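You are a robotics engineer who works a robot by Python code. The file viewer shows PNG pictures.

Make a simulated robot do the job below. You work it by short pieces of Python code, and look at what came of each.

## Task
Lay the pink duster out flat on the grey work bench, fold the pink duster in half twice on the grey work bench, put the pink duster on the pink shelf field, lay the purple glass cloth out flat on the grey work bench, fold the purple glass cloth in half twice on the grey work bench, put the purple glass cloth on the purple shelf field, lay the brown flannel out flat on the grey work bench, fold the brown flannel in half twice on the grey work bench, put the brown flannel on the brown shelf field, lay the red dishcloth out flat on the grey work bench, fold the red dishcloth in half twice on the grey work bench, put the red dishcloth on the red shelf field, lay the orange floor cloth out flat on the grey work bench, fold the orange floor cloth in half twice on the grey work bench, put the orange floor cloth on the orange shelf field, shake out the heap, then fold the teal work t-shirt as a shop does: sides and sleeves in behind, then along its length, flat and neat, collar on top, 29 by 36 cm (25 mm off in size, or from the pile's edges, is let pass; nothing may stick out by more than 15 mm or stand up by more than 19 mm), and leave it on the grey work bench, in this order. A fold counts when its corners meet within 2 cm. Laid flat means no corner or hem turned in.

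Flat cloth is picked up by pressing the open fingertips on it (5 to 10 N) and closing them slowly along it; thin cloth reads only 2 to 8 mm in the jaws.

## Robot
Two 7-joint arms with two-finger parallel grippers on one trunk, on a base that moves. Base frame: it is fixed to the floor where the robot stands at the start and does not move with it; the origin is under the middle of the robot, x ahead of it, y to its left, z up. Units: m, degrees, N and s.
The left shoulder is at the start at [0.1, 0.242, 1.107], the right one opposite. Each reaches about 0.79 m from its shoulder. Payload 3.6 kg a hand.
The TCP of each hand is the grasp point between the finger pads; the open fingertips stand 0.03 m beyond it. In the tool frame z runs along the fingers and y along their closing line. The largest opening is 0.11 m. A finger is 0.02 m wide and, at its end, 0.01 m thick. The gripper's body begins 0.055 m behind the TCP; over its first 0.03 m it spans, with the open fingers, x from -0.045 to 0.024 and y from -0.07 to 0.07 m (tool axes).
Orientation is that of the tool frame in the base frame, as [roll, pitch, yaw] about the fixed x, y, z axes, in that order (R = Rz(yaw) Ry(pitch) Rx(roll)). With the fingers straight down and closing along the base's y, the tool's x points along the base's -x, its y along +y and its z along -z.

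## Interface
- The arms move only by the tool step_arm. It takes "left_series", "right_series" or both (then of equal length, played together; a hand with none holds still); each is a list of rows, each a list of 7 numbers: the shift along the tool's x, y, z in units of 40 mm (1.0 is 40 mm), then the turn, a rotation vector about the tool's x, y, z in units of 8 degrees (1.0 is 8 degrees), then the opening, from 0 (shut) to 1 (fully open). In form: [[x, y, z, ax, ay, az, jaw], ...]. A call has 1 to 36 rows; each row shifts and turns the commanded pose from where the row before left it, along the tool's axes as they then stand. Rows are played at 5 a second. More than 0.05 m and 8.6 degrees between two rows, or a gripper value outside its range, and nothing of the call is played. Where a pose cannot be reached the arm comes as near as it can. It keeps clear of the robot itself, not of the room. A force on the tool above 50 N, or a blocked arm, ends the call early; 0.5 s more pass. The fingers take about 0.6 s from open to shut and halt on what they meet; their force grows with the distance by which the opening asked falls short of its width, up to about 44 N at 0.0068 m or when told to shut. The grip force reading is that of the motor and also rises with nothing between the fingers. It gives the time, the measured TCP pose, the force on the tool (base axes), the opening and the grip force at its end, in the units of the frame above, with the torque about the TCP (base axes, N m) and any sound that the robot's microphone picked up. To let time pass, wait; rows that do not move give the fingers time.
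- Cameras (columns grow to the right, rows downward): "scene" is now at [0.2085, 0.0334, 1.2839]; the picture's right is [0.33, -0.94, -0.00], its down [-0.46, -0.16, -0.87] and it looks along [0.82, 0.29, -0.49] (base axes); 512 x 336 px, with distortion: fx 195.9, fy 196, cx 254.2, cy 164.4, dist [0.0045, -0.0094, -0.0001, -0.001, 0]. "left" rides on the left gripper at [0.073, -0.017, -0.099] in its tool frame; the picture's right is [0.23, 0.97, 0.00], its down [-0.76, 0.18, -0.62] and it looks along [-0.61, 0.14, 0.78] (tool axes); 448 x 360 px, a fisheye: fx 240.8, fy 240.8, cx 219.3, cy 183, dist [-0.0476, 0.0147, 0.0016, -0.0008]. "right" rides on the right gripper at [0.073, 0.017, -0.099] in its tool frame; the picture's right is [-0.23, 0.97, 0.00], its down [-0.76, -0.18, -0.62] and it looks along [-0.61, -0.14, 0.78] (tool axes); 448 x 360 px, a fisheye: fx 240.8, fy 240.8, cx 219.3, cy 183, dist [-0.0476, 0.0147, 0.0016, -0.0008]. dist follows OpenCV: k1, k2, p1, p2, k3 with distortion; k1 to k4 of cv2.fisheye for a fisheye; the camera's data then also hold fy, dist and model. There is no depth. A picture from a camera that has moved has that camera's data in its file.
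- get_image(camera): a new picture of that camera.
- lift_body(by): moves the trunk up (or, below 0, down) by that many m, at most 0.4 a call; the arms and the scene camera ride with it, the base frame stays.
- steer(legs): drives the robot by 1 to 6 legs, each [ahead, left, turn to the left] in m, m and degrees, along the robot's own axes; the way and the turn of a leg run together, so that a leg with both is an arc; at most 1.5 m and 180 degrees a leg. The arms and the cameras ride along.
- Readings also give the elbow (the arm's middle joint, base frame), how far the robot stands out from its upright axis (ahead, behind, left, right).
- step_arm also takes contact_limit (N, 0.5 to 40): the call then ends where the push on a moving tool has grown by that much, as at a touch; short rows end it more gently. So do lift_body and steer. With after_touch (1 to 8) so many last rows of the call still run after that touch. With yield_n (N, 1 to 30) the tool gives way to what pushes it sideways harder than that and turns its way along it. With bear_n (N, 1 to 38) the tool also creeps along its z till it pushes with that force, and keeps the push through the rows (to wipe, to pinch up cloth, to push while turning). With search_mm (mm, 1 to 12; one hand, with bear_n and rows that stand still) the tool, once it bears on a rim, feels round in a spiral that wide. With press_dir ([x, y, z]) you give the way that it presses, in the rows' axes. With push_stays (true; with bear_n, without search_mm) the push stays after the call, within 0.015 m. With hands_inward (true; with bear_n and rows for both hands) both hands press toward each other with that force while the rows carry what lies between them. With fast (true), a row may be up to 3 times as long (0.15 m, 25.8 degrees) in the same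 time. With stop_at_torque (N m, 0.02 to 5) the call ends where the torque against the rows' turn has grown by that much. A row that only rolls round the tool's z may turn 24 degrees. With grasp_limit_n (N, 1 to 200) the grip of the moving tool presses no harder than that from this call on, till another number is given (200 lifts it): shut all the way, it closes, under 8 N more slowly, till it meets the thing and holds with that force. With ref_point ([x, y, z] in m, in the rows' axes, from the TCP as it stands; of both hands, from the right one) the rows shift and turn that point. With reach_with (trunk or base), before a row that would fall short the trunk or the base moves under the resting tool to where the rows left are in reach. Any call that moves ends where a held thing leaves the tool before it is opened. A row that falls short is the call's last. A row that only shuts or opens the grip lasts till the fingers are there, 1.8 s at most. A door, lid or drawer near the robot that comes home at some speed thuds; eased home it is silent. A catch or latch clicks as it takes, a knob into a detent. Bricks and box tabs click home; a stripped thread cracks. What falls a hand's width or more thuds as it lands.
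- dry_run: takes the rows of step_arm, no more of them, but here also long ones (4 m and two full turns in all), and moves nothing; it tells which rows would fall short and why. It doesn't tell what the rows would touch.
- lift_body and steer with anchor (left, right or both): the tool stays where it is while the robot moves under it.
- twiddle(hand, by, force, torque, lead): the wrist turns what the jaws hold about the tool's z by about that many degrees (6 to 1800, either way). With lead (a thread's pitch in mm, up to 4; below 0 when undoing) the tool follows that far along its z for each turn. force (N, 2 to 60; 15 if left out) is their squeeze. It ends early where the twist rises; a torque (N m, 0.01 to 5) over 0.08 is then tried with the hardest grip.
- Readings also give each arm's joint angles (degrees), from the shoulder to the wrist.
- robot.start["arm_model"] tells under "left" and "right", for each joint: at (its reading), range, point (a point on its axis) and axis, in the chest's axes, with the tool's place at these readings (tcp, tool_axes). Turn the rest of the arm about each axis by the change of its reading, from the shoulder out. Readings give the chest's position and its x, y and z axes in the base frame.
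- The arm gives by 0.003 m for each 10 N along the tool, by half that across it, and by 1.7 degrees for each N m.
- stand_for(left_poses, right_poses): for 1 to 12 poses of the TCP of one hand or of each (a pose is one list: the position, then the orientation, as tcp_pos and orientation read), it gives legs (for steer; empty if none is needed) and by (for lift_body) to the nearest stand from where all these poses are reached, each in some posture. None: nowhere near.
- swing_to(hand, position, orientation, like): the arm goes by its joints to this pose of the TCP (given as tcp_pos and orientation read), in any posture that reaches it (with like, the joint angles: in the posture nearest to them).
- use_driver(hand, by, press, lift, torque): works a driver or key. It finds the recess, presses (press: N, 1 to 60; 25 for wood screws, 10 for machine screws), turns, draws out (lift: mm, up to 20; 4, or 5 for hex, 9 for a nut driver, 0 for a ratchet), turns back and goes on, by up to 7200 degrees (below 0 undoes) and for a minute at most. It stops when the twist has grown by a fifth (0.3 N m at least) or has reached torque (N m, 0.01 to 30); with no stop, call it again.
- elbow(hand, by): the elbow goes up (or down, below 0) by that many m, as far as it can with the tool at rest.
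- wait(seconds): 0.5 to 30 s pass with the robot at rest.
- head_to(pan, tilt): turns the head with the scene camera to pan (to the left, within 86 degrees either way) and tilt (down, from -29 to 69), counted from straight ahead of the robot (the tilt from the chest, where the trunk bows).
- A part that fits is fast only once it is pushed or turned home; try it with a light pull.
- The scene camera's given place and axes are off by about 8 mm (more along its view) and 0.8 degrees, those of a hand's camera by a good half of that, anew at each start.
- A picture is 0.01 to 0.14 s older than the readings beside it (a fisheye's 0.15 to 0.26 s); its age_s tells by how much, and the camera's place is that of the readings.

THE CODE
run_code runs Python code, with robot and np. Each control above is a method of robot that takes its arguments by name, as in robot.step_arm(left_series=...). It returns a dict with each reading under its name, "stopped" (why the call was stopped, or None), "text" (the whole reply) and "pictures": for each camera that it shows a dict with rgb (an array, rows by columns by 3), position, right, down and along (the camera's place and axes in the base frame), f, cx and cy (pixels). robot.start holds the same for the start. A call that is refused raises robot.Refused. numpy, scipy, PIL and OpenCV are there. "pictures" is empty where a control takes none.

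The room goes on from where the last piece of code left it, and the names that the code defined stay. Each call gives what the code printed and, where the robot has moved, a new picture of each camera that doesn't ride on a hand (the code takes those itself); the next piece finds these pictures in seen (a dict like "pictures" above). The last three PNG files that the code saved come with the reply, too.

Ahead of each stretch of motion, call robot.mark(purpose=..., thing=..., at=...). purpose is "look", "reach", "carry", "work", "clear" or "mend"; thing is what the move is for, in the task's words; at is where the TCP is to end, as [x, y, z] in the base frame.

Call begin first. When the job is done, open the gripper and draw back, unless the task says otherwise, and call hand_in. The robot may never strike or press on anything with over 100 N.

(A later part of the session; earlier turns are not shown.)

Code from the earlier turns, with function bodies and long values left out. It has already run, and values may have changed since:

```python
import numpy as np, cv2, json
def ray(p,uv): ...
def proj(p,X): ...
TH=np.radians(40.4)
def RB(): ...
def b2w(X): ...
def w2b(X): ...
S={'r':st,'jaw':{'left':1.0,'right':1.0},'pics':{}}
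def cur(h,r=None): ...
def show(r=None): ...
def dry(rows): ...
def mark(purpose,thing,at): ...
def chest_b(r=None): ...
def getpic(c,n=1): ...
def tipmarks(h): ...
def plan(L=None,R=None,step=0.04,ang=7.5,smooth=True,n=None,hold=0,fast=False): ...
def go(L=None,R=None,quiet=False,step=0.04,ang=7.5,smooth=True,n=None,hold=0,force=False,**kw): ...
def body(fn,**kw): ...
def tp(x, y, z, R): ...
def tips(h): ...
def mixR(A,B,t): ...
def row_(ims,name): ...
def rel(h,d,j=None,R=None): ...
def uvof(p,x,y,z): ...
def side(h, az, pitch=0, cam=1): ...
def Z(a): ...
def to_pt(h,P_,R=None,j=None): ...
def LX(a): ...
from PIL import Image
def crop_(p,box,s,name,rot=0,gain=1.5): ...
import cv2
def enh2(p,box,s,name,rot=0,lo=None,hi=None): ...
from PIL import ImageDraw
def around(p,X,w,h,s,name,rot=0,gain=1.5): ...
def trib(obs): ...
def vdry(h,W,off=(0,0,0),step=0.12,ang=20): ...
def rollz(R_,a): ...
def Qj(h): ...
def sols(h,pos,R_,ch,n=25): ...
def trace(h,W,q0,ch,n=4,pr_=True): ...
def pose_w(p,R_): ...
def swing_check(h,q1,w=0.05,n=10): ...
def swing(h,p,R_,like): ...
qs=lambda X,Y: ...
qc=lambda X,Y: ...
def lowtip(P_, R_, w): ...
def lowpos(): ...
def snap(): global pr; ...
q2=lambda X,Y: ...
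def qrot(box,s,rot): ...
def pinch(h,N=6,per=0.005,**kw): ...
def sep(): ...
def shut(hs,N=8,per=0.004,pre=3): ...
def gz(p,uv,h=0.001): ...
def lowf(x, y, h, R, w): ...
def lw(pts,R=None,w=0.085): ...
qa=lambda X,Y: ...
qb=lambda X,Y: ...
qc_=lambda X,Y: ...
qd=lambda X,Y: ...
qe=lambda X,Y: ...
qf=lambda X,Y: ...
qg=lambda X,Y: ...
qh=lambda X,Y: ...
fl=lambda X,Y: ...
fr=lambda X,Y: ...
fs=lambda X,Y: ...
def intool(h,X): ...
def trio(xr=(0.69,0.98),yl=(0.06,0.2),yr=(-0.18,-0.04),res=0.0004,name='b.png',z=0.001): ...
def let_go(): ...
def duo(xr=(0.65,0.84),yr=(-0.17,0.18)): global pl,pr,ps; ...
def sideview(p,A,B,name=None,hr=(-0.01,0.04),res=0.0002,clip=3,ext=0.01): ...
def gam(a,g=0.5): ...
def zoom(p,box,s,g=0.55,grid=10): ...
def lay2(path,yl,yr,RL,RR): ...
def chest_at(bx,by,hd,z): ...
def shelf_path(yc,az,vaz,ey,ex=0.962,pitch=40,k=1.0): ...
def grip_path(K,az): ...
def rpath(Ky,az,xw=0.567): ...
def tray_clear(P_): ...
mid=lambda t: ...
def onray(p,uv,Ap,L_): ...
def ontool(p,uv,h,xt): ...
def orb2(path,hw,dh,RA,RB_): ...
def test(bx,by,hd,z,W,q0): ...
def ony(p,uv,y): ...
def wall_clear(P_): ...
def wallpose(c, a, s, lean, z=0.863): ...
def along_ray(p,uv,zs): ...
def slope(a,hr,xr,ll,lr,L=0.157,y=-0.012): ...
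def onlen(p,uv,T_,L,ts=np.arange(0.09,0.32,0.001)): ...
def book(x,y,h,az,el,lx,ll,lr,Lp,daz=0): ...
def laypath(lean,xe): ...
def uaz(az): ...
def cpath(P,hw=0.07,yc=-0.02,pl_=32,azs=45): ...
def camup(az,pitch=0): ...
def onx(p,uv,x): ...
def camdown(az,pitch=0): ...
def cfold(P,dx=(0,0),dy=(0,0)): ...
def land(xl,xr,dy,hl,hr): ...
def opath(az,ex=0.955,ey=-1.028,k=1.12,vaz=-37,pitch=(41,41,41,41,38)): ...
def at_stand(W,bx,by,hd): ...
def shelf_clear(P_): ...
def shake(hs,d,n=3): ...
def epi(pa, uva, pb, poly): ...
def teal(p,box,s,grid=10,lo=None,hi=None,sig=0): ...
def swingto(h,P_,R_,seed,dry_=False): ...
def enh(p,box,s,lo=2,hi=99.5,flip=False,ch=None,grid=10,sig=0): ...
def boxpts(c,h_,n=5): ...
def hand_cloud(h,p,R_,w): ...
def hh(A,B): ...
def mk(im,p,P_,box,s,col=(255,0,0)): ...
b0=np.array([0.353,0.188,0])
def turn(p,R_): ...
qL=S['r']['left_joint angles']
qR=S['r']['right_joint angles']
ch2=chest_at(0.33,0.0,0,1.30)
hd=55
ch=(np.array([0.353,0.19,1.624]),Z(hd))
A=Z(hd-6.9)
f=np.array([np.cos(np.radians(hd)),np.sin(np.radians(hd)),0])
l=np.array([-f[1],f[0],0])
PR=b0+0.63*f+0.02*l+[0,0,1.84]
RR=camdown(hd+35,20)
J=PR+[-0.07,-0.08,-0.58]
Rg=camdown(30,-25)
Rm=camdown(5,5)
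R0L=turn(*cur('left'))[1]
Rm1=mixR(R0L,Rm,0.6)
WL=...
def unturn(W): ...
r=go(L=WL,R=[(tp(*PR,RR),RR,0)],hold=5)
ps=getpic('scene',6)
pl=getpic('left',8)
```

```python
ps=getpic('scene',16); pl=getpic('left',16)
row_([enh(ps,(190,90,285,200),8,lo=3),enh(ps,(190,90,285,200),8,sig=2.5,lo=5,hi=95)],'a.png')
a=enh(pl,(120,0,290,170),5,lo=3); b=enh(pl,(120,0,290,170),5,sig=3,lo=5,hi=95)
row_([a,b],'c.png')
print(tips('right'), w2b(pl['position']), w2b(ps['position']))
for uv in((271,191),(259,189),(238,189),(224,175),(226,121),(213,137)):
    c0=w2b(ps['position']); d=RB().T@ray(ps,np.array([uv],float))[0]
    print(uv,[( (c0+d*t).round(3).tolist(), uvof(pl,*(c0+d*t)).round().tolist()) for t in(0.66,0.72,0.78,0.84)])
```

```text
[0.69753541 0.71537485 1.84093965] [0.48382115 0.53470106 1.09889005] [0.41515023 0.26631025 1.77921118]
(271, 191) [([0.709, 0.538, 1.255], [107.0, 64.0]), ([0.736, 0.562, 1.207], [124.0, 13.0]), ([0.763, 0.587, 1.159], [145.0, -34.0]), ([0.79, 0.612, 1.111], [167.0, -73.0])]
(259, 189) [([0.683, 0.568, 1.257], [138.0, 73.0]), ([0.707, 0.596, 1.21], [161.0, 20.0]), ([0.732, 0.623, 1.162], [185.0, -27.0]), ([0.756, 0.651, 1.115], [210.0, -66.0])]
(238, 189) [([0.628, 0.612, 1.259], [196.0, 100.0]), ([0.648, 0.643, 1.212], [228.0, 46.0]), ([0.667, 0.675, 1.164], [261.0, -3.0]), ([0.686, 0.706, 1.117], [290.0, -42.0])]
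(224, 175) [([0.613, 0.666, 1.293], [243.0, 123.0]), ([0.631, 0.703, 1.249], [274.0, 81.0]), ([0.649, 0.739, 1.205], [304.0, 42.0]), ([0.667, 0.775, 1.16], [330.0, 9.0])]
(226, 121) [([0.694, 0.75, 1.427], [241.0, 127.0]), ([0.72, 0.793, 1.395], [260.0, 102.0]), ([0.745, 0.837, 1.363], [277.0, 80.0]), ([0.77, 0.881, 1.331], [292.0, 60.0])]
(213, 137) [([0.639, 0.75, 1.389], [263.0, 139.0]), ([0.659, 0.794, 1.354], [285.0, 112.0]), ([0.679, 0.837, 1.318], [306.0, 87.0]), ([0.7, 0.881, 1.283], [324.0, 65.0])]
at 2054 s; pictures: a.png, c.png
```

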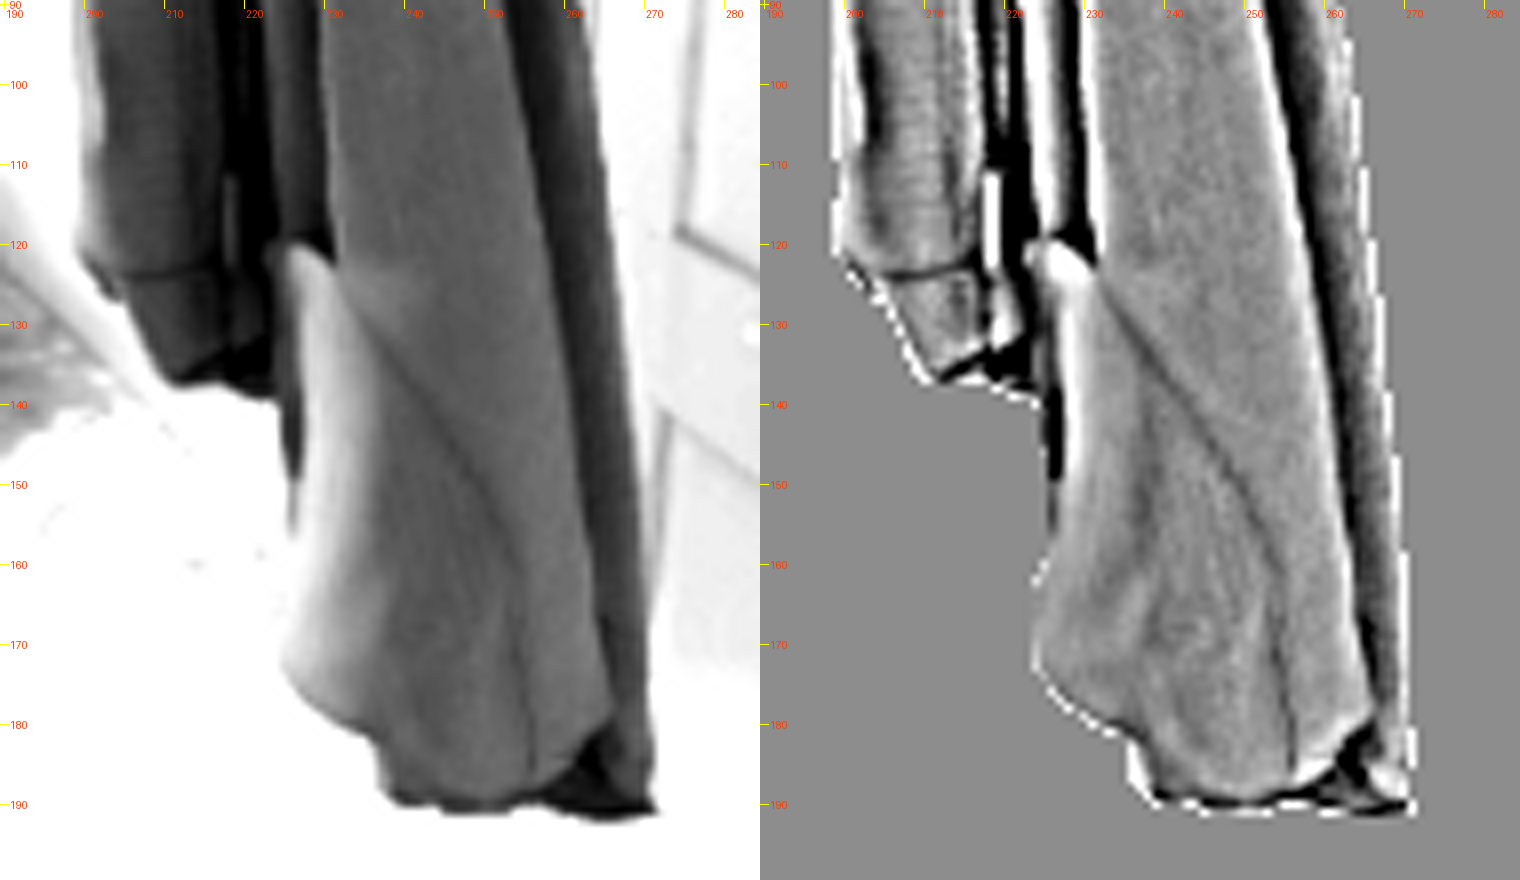

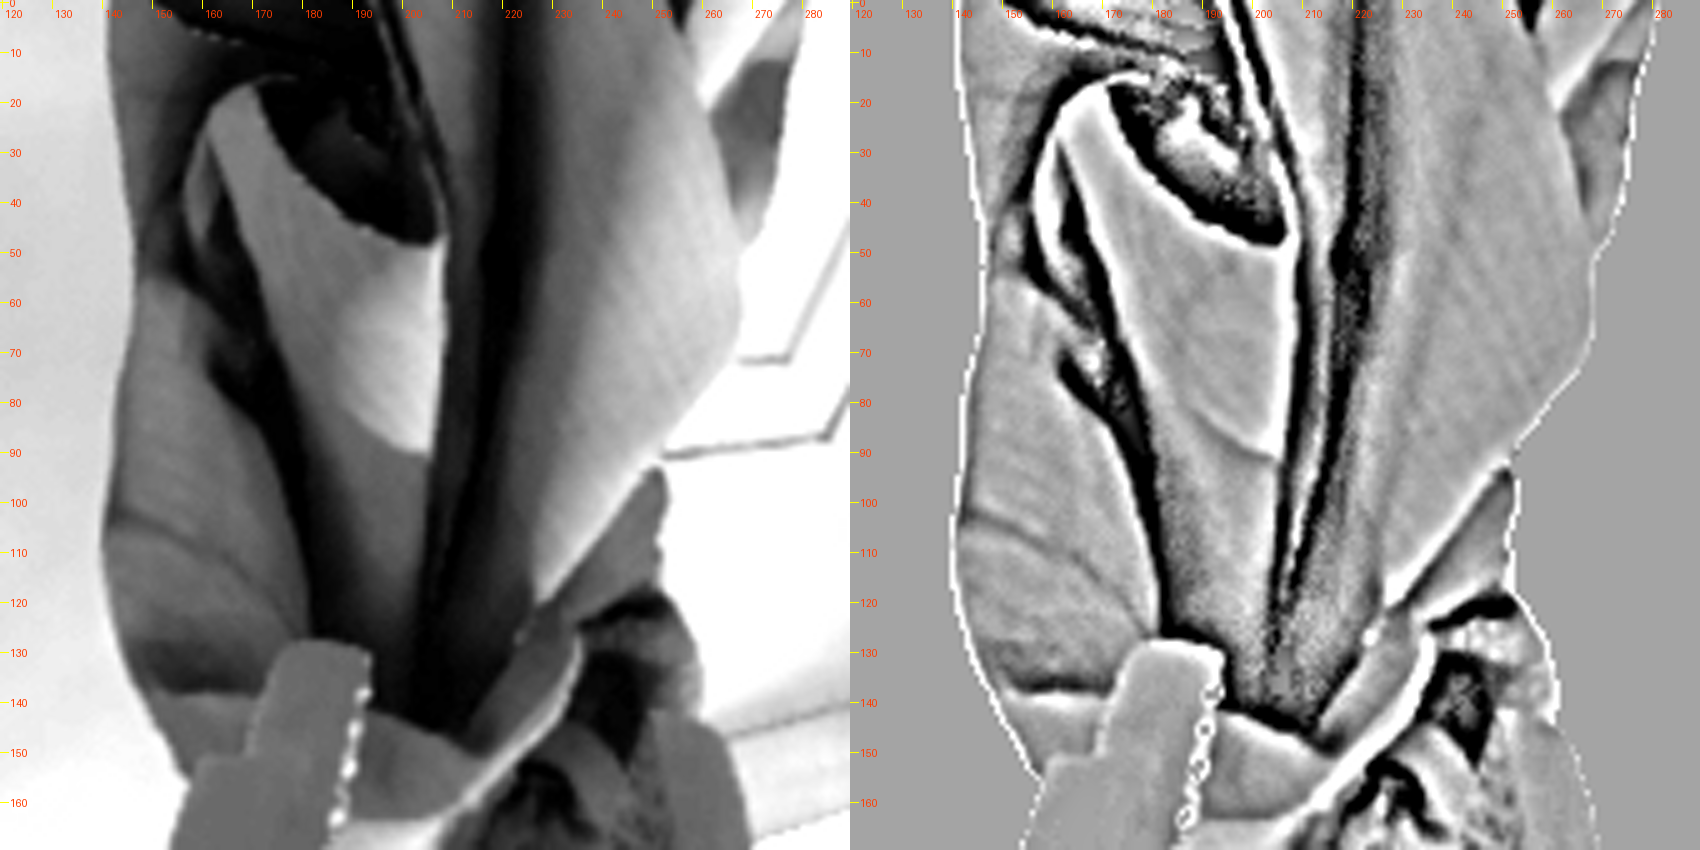

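```python
bx=(120,70,290,230); s_=6
im=zoom(pl,bx,s_,0.42); d=ImageDraw.Draw(im)
cols=[(255,0,0),(255,255,0),(0,255,0),(0,128,255),(255,0,255),(255,255,255),(255,128,0)]
for col,uv in zip(cols,((271,191),(265,179),(256,188),(245,189),(237,187),(225,173),(226,121))):
    c0=w2b(ps['position']); dd=RB().T@ray(ps,np.array([uv],float))[0]
    for t in np.arange(0.50,0.70,0.02):
        u=uvof(pl,*(c0+dd*t)); c=(u[0]-bx[0]+.5)*s_; r_=(u[1]-bx[1]+.5)*s_
        d.ellipse([c-2,r_-2,c+2,r_+2],fill=col); d.text((c+3,r_-4),'%d'%round(t*100),fill=col)
im.save('c.png')
```

```text
at 2054 s; pictures: c.png
```

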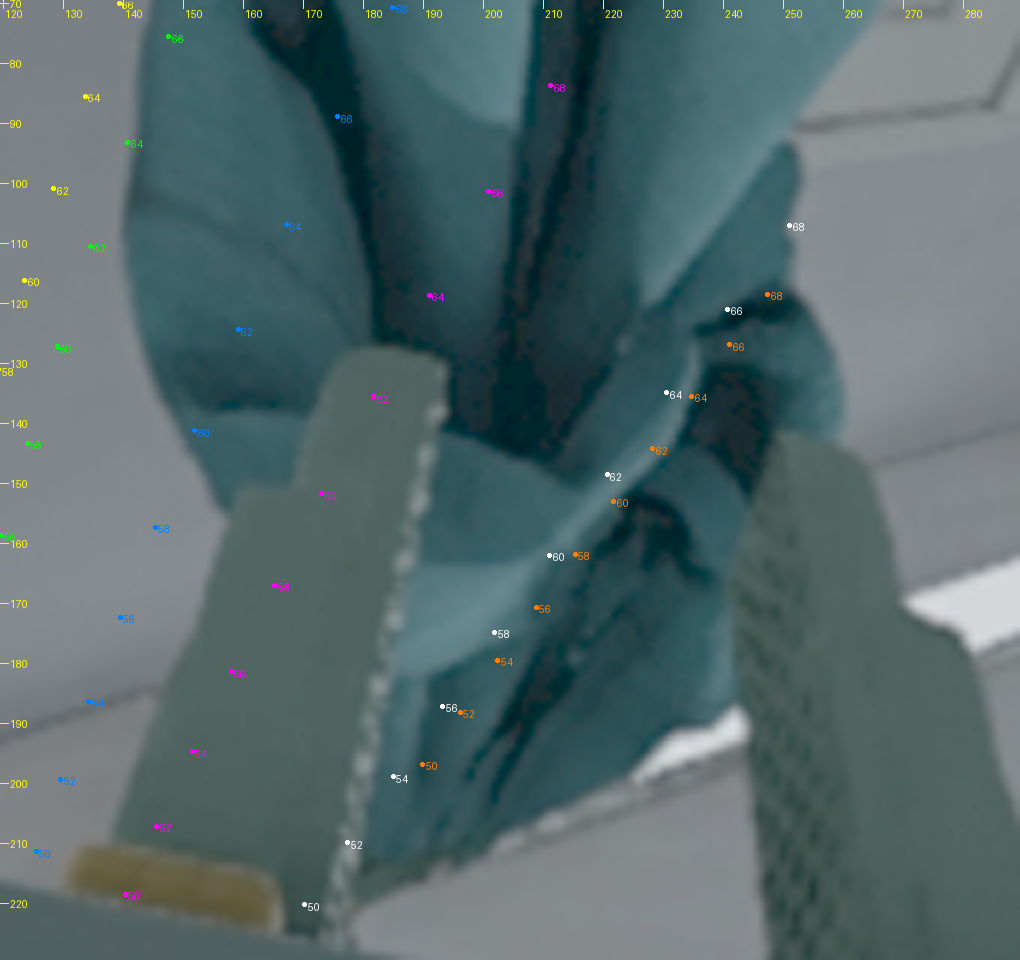

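```python
def onray(p,uv,t): return w2b(p['position'])+RB().T@ray(p,np.array([uv],float))[0]*t
for uv,t in(((256,188),0.63),((265,179),0.68),((245,189),0.61),((237,187),0.61),((225,173),0.62),((271,191),0.78)):
    X=onray(ps,uv,t); print(uv,X.round(3),np.linalg.norm(X-tips('right')).round(3))
for uv in((141,102),(152,105),(163,112),(178,126),(150,56),(165,70),(150,138)):
    c0=w2b(pl['position']); dd=RB().T@ray(pl,np.array([uv],float))[0]
    print(uv,[(c0+dd*(z-c0[2])/dd[2]).round(3).tolist() for z in(1.26,1.28,1.30)])
```

```text
(256, 188) [0.665 0.563 1.283] 0.58
(265, 179) [0.724 0.584 1.263] 0.593
(245, 189) [0.629 0.573 1.297] 0.566
(237, 187) [0.613 0.591 1.302] 0.559
(225, 173) [0.607 0.644 1.326] 0.527
(271, 191) [0.763 0.587 1.159] 0.697
(141, 102) [[0.642, 0.562, 1.26], [0.661, 0.566, 1.28], [0.681, 0.569, 1.3]]
(152, 105) [[0.634, 0.571, 1.26], [0.653, 0.576, 1.28], [0.672, 0.58, 1.3]]
(163, 112) [[0.623, 0.578, 1.26], [0.64, 0.584, 1.28], [0.657, 0.589, 1.3]]
(178, 126) [[0.603, 0.586, 1.26], [0.618, 0.592, 1.28], [0.633, 0.599, 1.3]]
(150, 56) [[0.714, 0.588, 1.26], [0.743, 0.594, 1.28], [0.771, 0.601, 1.3]]
(165, 70) [[0.682, 0.597, 1.26], [0.707, 0.605, 1.28], [0.732, 0.612, 1.3]]
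(150, 138) [[0.598, 0.56, 1.26], [0.613, 0.563, 1.28], [0.627, 0.566, 1.3]]
at 2054 s; pictures: none, as the robot has not moved
```

```python
J=np.array([0.655,0.578,1.275]); Rg=camdown(10,-32)
W=[(tp(*(J-0.05*Rg[:,2]+[0,0,-0.012]),Rg),Rg,0.55)]
print(vdry('left',W+[(tp(*(J+0.025*Rg[:,2]),Rg),Rg,0.55)]))
mark('reach','teal work t-shirt',tp(*J,Rg))
r=go(L=W,step=0.03,hold=3)
ps=getpic('scene',10); pl=getpic('left',12)
bx=(120,20,320,220)
row_([zoom(pl,bx,4,0.42,grid=20),enh(pl,bx,4,sig=3,lo=5,hi=95,grid=20)],'c.png')
row_([zoom(ps,(195,130,285,240),7,0.5),enh(ps,(195,130,285,240),7,sig=2.5,lo=5,hi=95)],'a.png')
```

```text
every row is in reach
t 2055.3 stopped: None
  left [0.5872 0.5653 1.2186] [-170.1   58.  -180. ] F [-0.2 -1.5  1. ] w 0.0606 g 0.1 q [24, -6, -32, 19, -38, 99, -15]
  right [0.6977 0.6871 1.8512] [90.1 70.  -0.4] F [-0.1 -0.9 -1.2] w 0.0028 g 38.1 q [94, -7, -18, 63, 63, -98, 34]
  base [0.349 0.192] 55.6 chest [0.353 0.192 1.624] bow 0.0 trunk [-0.737, 0.026]
at 2057 s; pictures: scene, c.png, a.png
```

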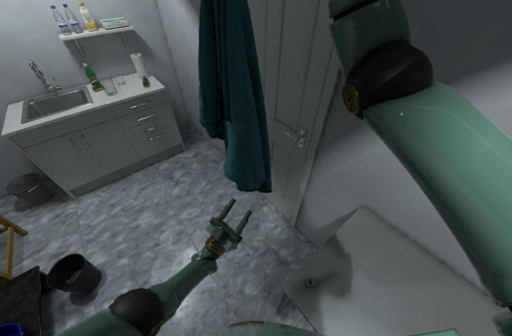

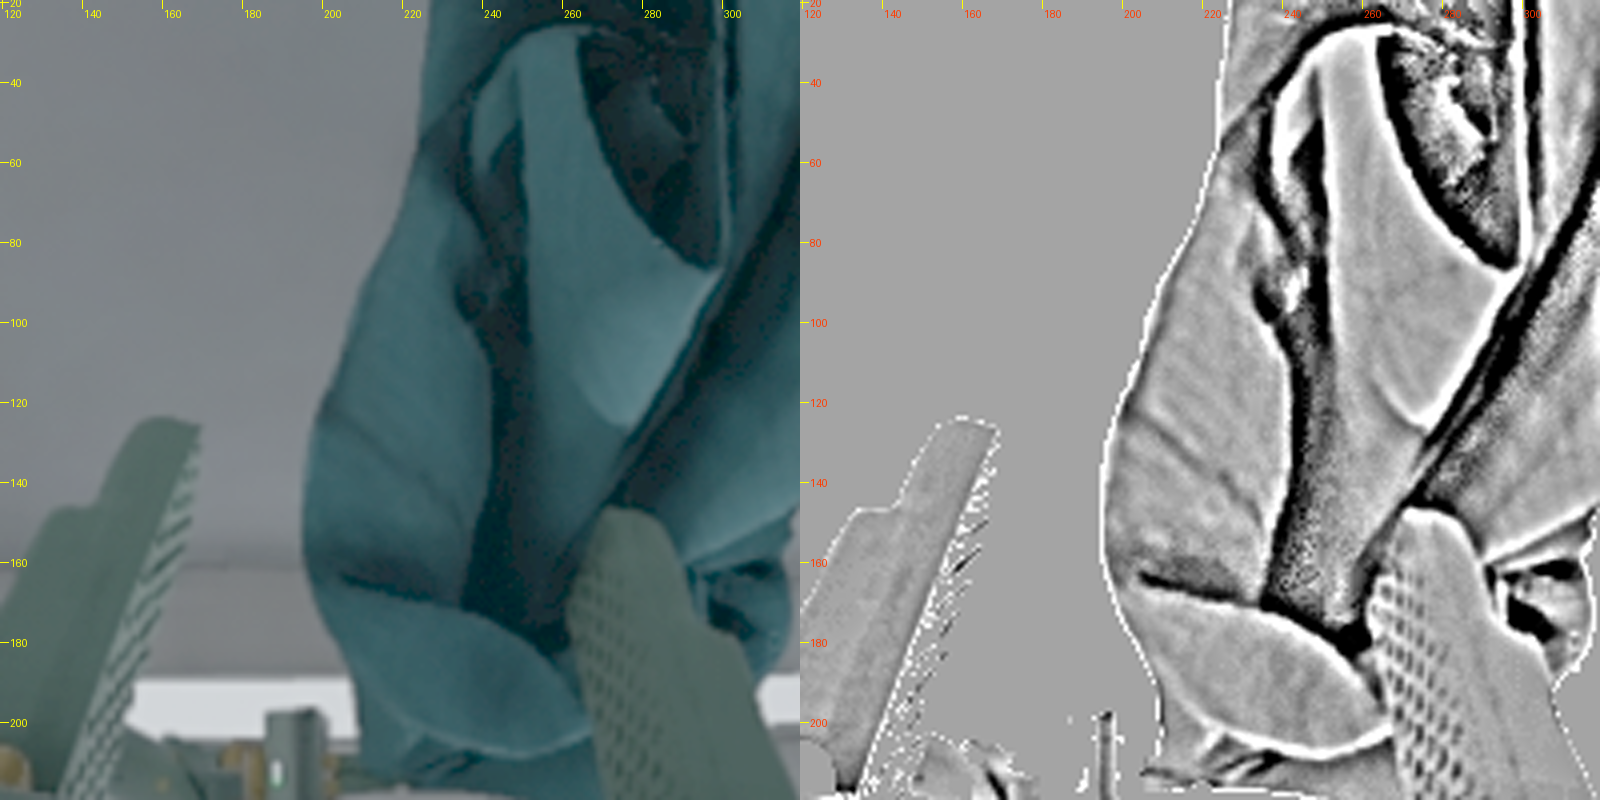

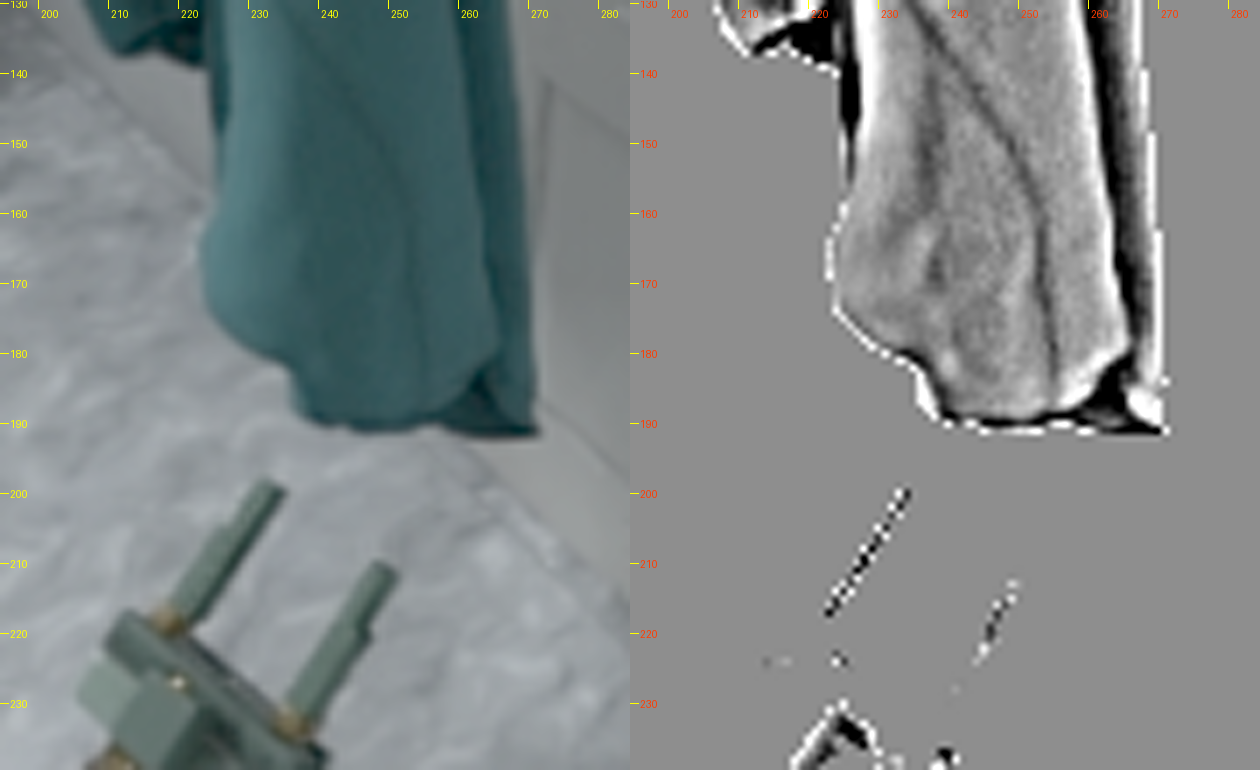

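```python
X,e=trib([(ps,(255.7,188)),(pl,(200,122))]); print(X,e)
J=X.copy()
for uvs,uvl in(((265,179),(224,60)),((238,188),(204,164)),((245,189.5),(197,150))):
    print(trib([(ps,uvs),(pl,uvl)]))
p,R_=cur('left'); print('in tool',R_.T@(J-tips('left')))
for uv in((235,150),(242,120),(210,100),(224,60)):
    c0=w2b(pl['position']); dd=RB().T@ray(pl,np.array([uv],float))[0]
    print(uv,[(c0+dd*(z-c0[2])/dd[2]).round(3).tolist() for z in(1.27,1.29,1.31)])
```

```text
[0.6637 0.5636 1.2835] [0.2 0.9]
(array([0.7247, 0.585 , 1.262 ]), array([0. , 0.1]))
(array([0.6211, 0.5775, 1.3004]), array([ 4., 14.]))
(array([0.6343, 0.5679, 1.2919]), array([2.4, 8.8]))
in tool [-0.01527112 -0.01483882  0.06803258]
(235, 150) [[0.63, 0.59, 1.27], [0.64, 0.596, 1.29], [0.65, 0.601, 1.31]]
(242, 120) [[0.659, 0.598, 1.27], [0.673, 0.605, 1.29], [0.686, 0.612, 1.31]]
(210, 100) [[0.678, 0.571, 1.27], [0.694, 0.575, 1.29], [0.71, 0.579, 1.31]]
(224, 60) [[0.734, 0.587, 1.27], [0.757, 0.593, 1.29], [0.78, 0.599, 1.31]]
at 2057 s; pictures: none, as the robot has not moved
```

```python
z=camdown(27,-30)[:,2]; n=np.array([0.38,-0.82,0.36]); y=-(n-(n@z)*z); y/=np.linalg.norm(y)
Rg=np.stack([np.cross(y,z),y,z],1); print(Rg.round(2), cur('left')[1].round(2))
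Gs=J+0.020*z+np.array([0.003,0.002,0.0])
mark('reach','teal work t-shirt',tp(*Gs,Rg))
r=go(L=[to_pt('left',Gs-0.045*z,Rg,0.45),to_pt('left',Gs,Rg,0.42)],step=0.02,hold=2)
ps=getpic('scene',6); pl=getpic('left',8)
bx=(120,40,320,240)
row_([zoom(pl,bx,4,0.42,grid=20),enh(pl,bx,4,sig=3,lo=5,hi=95,grid=20)],'c.png')
zoom(ps,(195,130,285,240),7,0.5).save('a.png')
```

```text
[[ 0.57 -0.27  0.77]
 [-0.09  0.91  0.39]
 [-0.81 -0.3   0.5 ]] [[ 0.52 -0.17  0.84]
 [ 0.09  0.99  0.15]
 [-0.85  0.    0.53]]
t 2059.0 stopped: None
  left [0.6603 0.5623 1.2803] [ 170.7   54.3 -149. ] F [ 0.6 -0.9  0.7] w 0.0467 g 0.1 q [19, -8, -41, 44, -2, 68, -8]
  right [0.6977 0.6871 1.8511] [90.1 70.  -0.4] F [ 0.4  0.8 -0.9] w 0.0028 g 38.8 q [94, -7, -18, 63, 63, -98, 33]
  base [0.349 0.192] 55.6 chest [0.353 0.192 1.624] bow 0.0 trunk [-0.737, 0.026]
at 2060 s; pictures: scene, c.png, a.png
```

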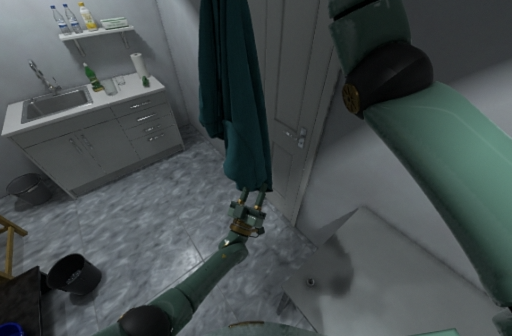

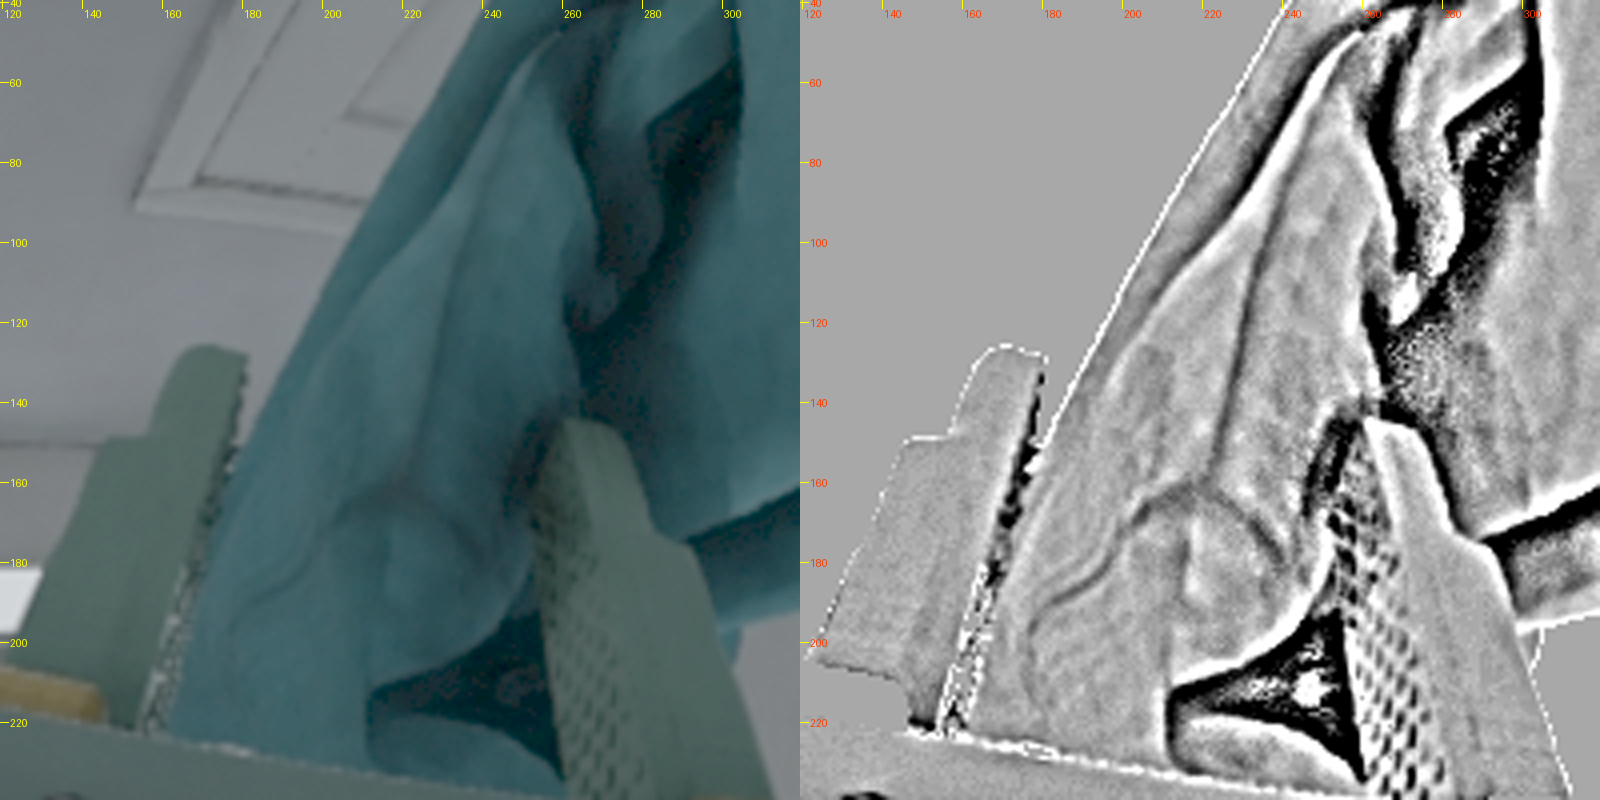

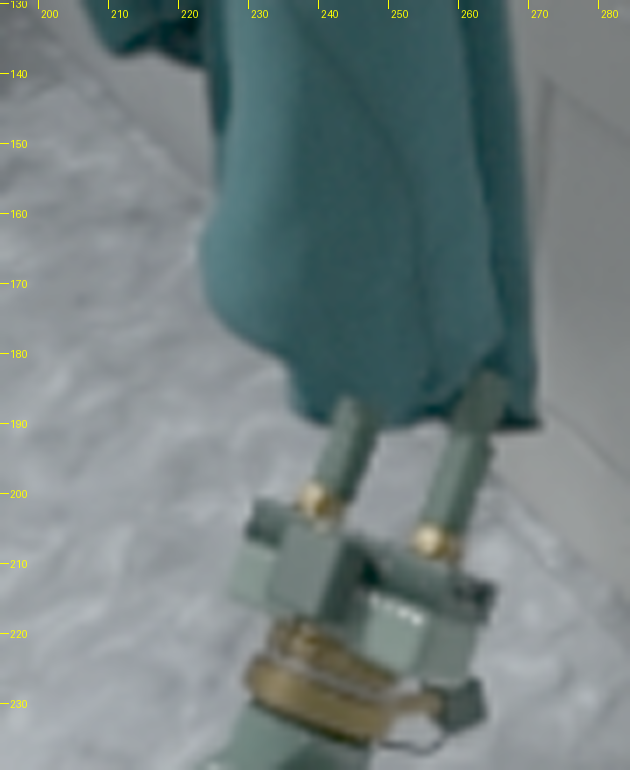

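```python
X,e=trib([(ps,(255.5,186.5)),(pl,(219,161))]); print(X,e,cur('left')[1].T@(X-tips('left')))
for xt in(-0.02,-0.01,0,0.01,0.02): print(xt,ontool(pl,(219,161),'left',xt))
print(uvof(ps,*tips('left')),uvof(pl,*J))
M=tipmarks('left'); bx=(225,165,280,215); mk(zoom(ps,bx,16,0.5),ps,M,bx,16).save('a.png')
```

```text
[0.6684 0.5669 1.2835] [0.4 2.5] [ 0.00162498  0.00099695 -0.02036522]
-0.02 [-0.02    0.005   0.0147]
-0.01 [-0.01    0.0027 -0.0008]
0 [ 0.      0.0005 -0.0163]
0.01 [ 0.01   -0.0018 -0.0319]
0.02 [ 0.02   -0.004  -0.0474]
[258.02606041 180.43334668] [216.30554197 171.30809448]
at 2060 s; pictures: a.png
```

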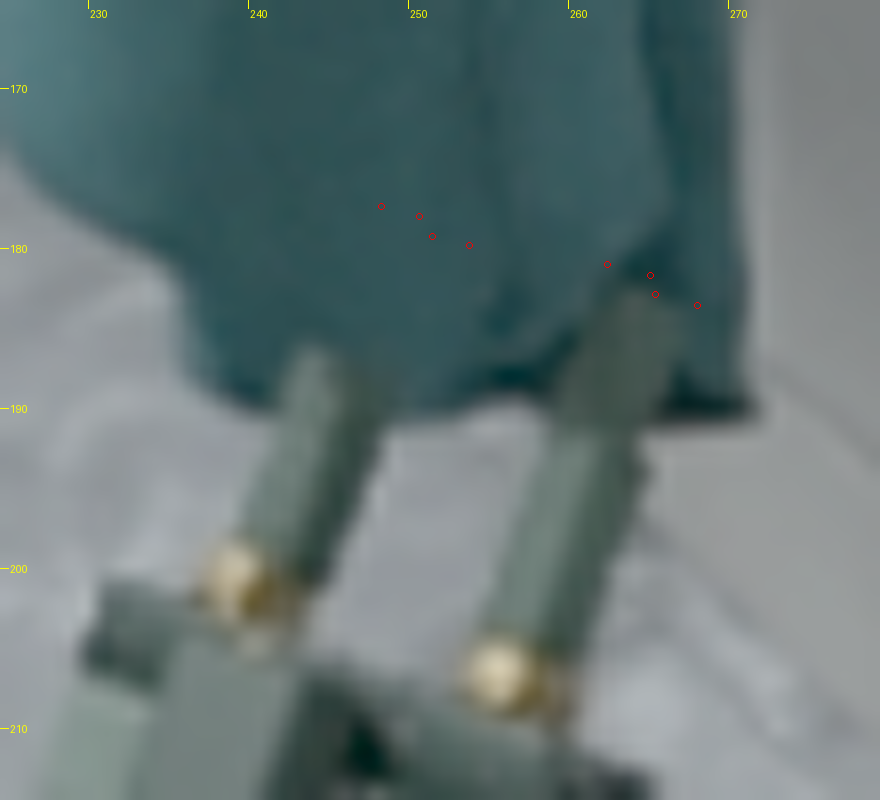

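```python
r=go(L=[rel('left',0.002*z,j=0.0)],n=6,smooth=False,hold=3)
ps=getpic('scene',4); pl=getpic('left',6)
bx=(120,40,320,240)
row_([zoom(pl,bx,4,0.42,grid=20),zoom(ps,(195,130,285,240),7,0.5)],'c.png'); print(sep())
```

```text
t 2062.9 stopped: None
  left [0.6608 0.5618 1.2793] [ 170.6   54.2 -148.9] F [-1.  -0.2 -0.5] w 0.0023 g 44.2 q [19, -8, -41, 44, -1, 67, -8]
  right [0.6978 0.6871 1.8511] [90.1 70.  -0.4] F [ 0.4 -0.6 -1. ] w 0.0028 g 38.1 q [94, -7, -18, 63, 63, -98, 33]
  base [0.349 0.192] 55.6 chest [0.353 0.192 1.624] bow 0.0 trunk [-0.737, 0.026]
0.5647312111751178
at 2063 s; pictures: scene, c.png
```

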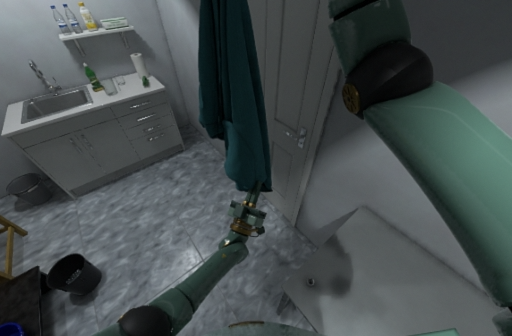

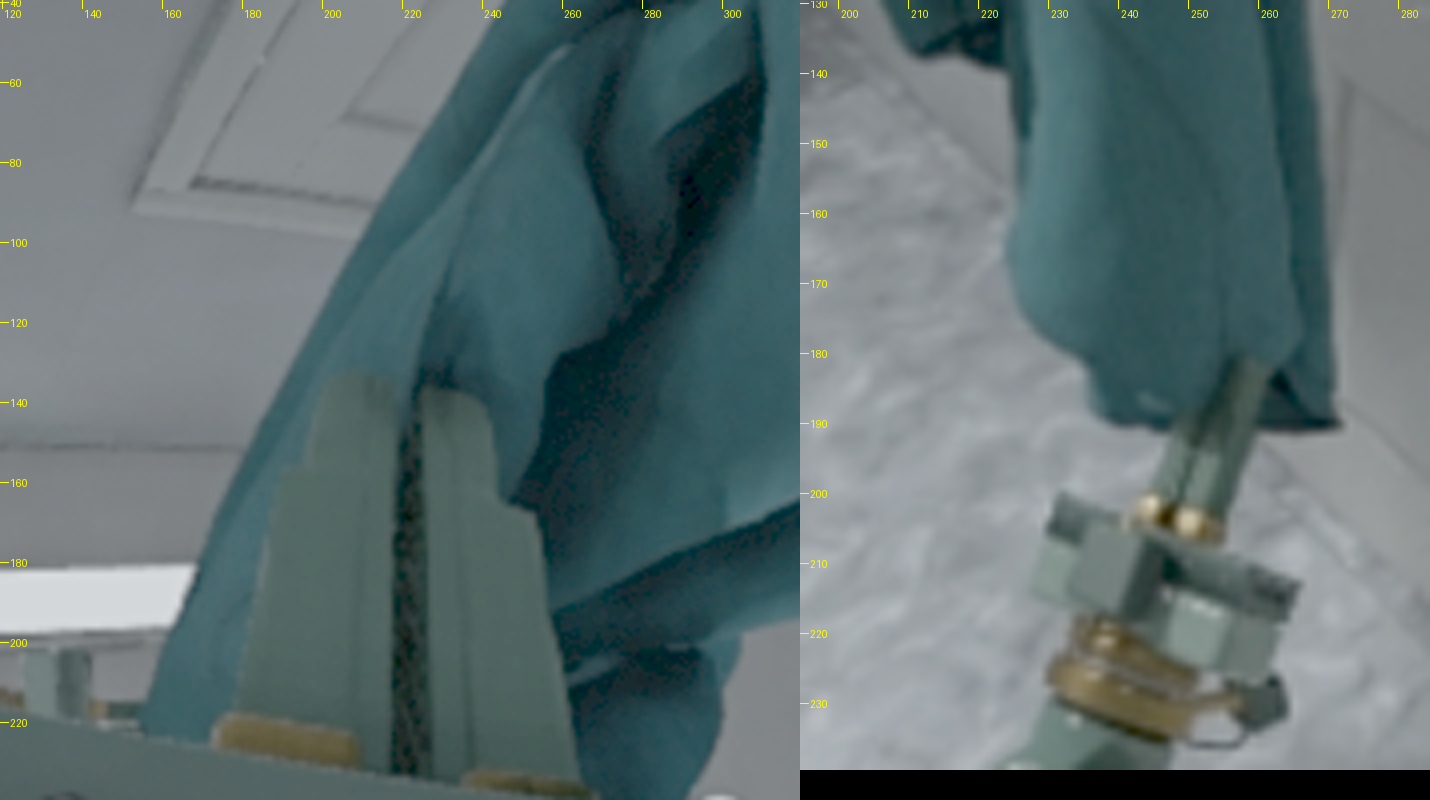

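```python
def basef():
    b=S['r']['robot x, y, heading']; h=b[2]-np.degrees(TH); p=np.r_[w2b([b[0],b[1],0])[:2],0]
    f=np.array([np.cos(np.radians(h)),np.sin(np.radians(h)),0]); return p,h,f,np.array([-f[1],f[0],0])
b0,hd,f,l=basef(); ez=np.array([0,0,1.0])
RLs=camdown(hd-62,40); RRs=camdown(hd+62,35)
L0,R0_=cur('left')[1],cur('right')[1]
TL,TR=tips('left'),tips('right'); c0=(TL+TR)/2; v0=(TR-TL)/np.linalg.norm(TR-TL)
c1=b0+0.55*f+1.62*ez; v1=-l
WL=[];WR=[]
for t in(0.25,0.5,0.75,1.0):
    v=v0*(1-t)+v1*t; v/=np.linalg.norm(v); c=c0*(1-t)+c1*t; s=0.55
    a=mixR(L0,RLs,t); b=mixR(R0_,RRs,t)
    WL.append((tp(*(c-v*s/2),a),a,0)); WR.append((tp(*(c+v*s/2),b),b,0))
trace('left',[cur('left')]+WL,S['r']['left_joint angles'],chest_b()); trace('right',[cur('right')]+WR,S['r']['right_joint angles'],chest_b())
rows=plan(WL,WR); print(len(rows['left']),dry(rows))
```

```text
[ 19  -8 -41  43  -1  68  -8] e 0.000 elbow [0.28 0.41 1.34]
   [ 12  21 -42  85  10  27  12] e 0.000 elbow [0.14 0.47 1.34]
   [ 35  60 -60 104  18  14  39] e 0.000 elbow [0.02 0.59 1.48]
   [ 116   69 -127   99  -21   32   94] e 0.000 elbow [0.01 0.61 1.67]
   [ 135   52 -137   78  -39   67  101] e 0.000 elbow [0.07 0.61 1.76]
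   [ 94  -7 -18  63  63 -98  33] e 0.000 elbow [0.7  0.35 1.67]
   [  95    1  -10   62   79 -110   26] e 0.000 elbow [0.74 0.32 1.68]
   [  89   14   -3   66  100 -127   23] e 0.000 elbow [0.79 0.28 1.65]
   [  74   24    1   75  119 -137   22] e 0.000 elbow [0.83 0.23 1.57]
   [  64   28    2   80  128 -140   19] e 0.000 elbow [0.83 0.2  1.53]
14 every row is in reach
at 2063 s; pictures: scene
```

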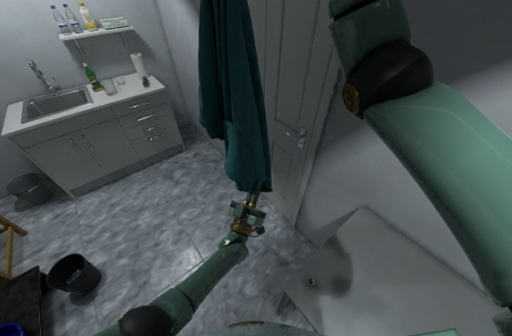

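```python
mark('work','teal work t-shirt',WL[-1][0])
r=go(L=WL,R=WR,step=0.035,hold=3)
print(sep())
ps=getpic('scene',6); pl=getpic('left',3); pr=getpic('right',3)
zoom(ps,(0,0,512,336),2.6,0.55,grid=50).save('a.png')
row_([zoom(pl,(0,0,448,360),1.7,0.5,grid=50),zoom(pr,(0,0,448,360),1.7,0.5,grid=50)],'c.png')
```

```text
t 2066.8 stopped: None
  left [0.4076 0.8034 1.6377] [-6.1 50.1 -0.5] F [ 3.2 -2.2 -0.5] w 0.0023 g 43.9 q [128, 56, -124, 78, -50, 71, 106]
  right [0.8948 0.4678 1.6386] [117.4  55.3   0. ] F [-2.7  1.4 -1.1] w 0.0028 g 37.7 q [64, 29, 0, 81, 128, -138, 18]
  base [0.349 0.192] 55.7 chest [0.352 0.192 1.621] bow 0.0 trunk [-0.737, 0.026]
0.5494534619195917
at 2068 s; pictures: scene, a.png, c.png
```

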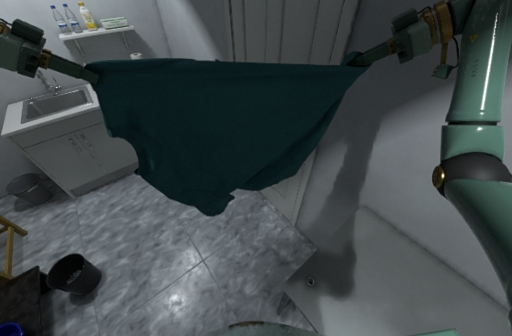

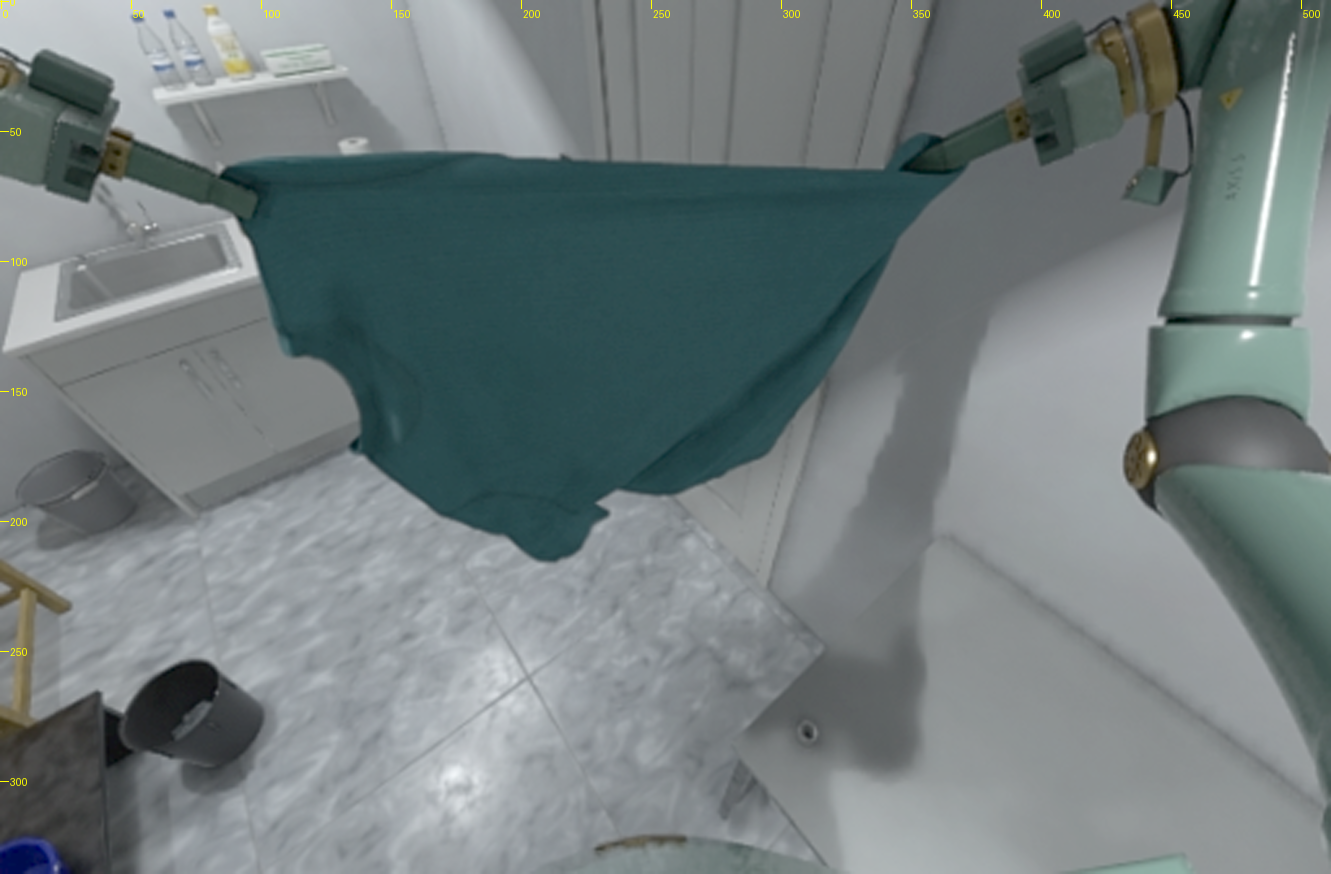

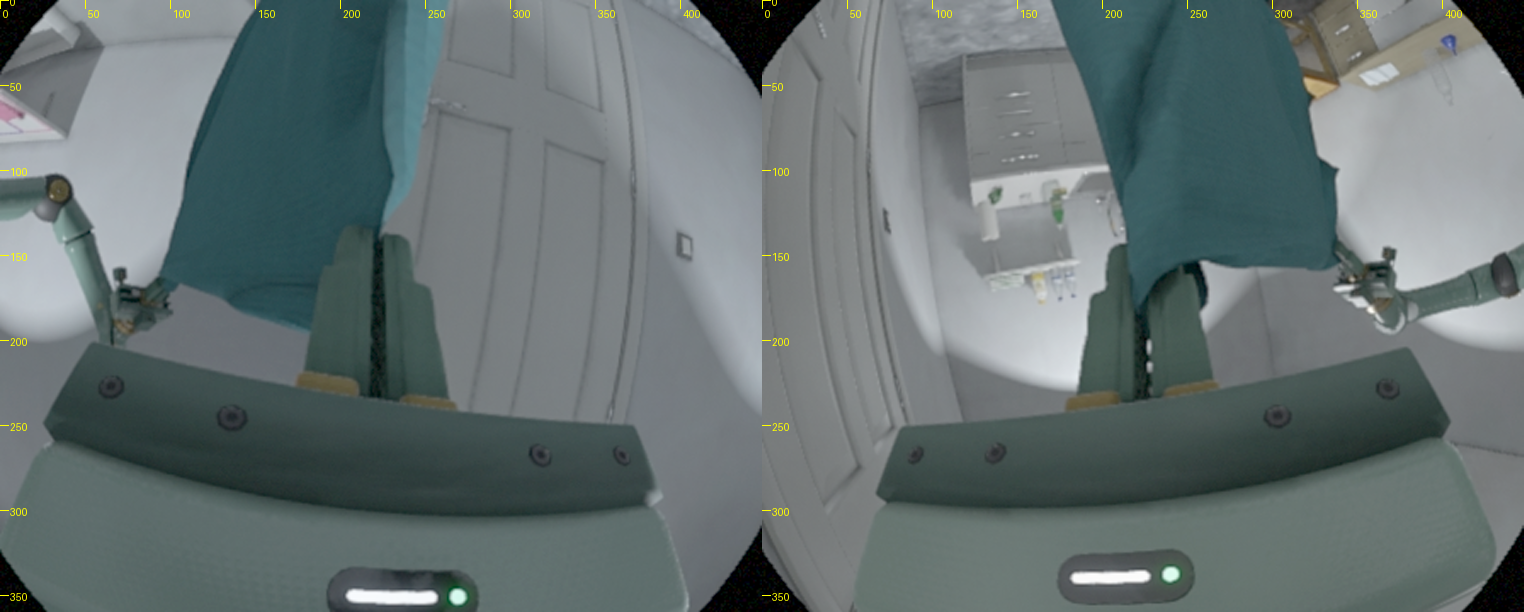

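```python
ps=getpic('scene',16)
def planeview(p,O,U,V,ur,vr,res=0.001,grid=0.05,sig=0,g=0.55):
    us=np.arange(ur[0],ur[1],res); vs=np.arange(vr[0],vr[1],res); UU,VV=np.meshgrid(us,vs)
    P=O+UU.reshape(-1,1)*U+VV.reshape(-1,1)*V
    uv=proj(p,b2w(P)).astype(np.float32)
    src=p['rgb']
    if sig:
        a=src.astype(float); gq=a[...,1]+a[...,2]; m=(a[...,2]-a[...,0])>0.25*a[...,2]
        gs=cv2.GaussianBlur(gq*m,(0,0),sig)/np.maximum(cv2.GaussianBlur(m.astype(float),(0,0),sig),1e-3)
        q=np.where(m,np.clip(128+(gq/np.maximum(gs,1)-1)*1500,0,230),255); src=np.repeat(q[...,None],3,2).astype(np.uint8)
    else: src=gam(src.astype(float),g)
    out=cv2.remap(src,uv[:,0].reshape(UU.shape),uv[:,1].reshape(UU.shape),cv2.INTER_CUBIC)
    im=Image.fromarray(out); d=ImageDraw.Draw(im,'RGBA')
    for u in np.arange(np.ceil(ur[0]/grid)*grid,ur[1],grid):
        c=(u-ur[0])/res; d.line([(c,0),(c,im.height)],fill=(255,255,0,60)); d.text((c+2,2),'%.2f'%u,fill=(255,60,0,255))
    for v in np.arange(np.ceil(vr[0]/grid)*grid,vr[1],grid):
        c=(v-vr[0])/res; d.line([(0,c),(im.width,c)],fill=(255,255,0,60)); d.text((2,c+2),'%.2f'%v,fill=(255,60,0,255))
    return im
TL,TR=tips('left'),tips('right'); U=(TR-TL)/sep()
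row_([planeview(ps,TL,U,-ez,(-0.12,0.68),(-0.06,0.78)),planeview(ps,TL,U,-ez,(-0.12,0.68),(-0.06,0.78),sig=3)],'a.png')
```

```text
at 2068 s; pictures: a.png
```

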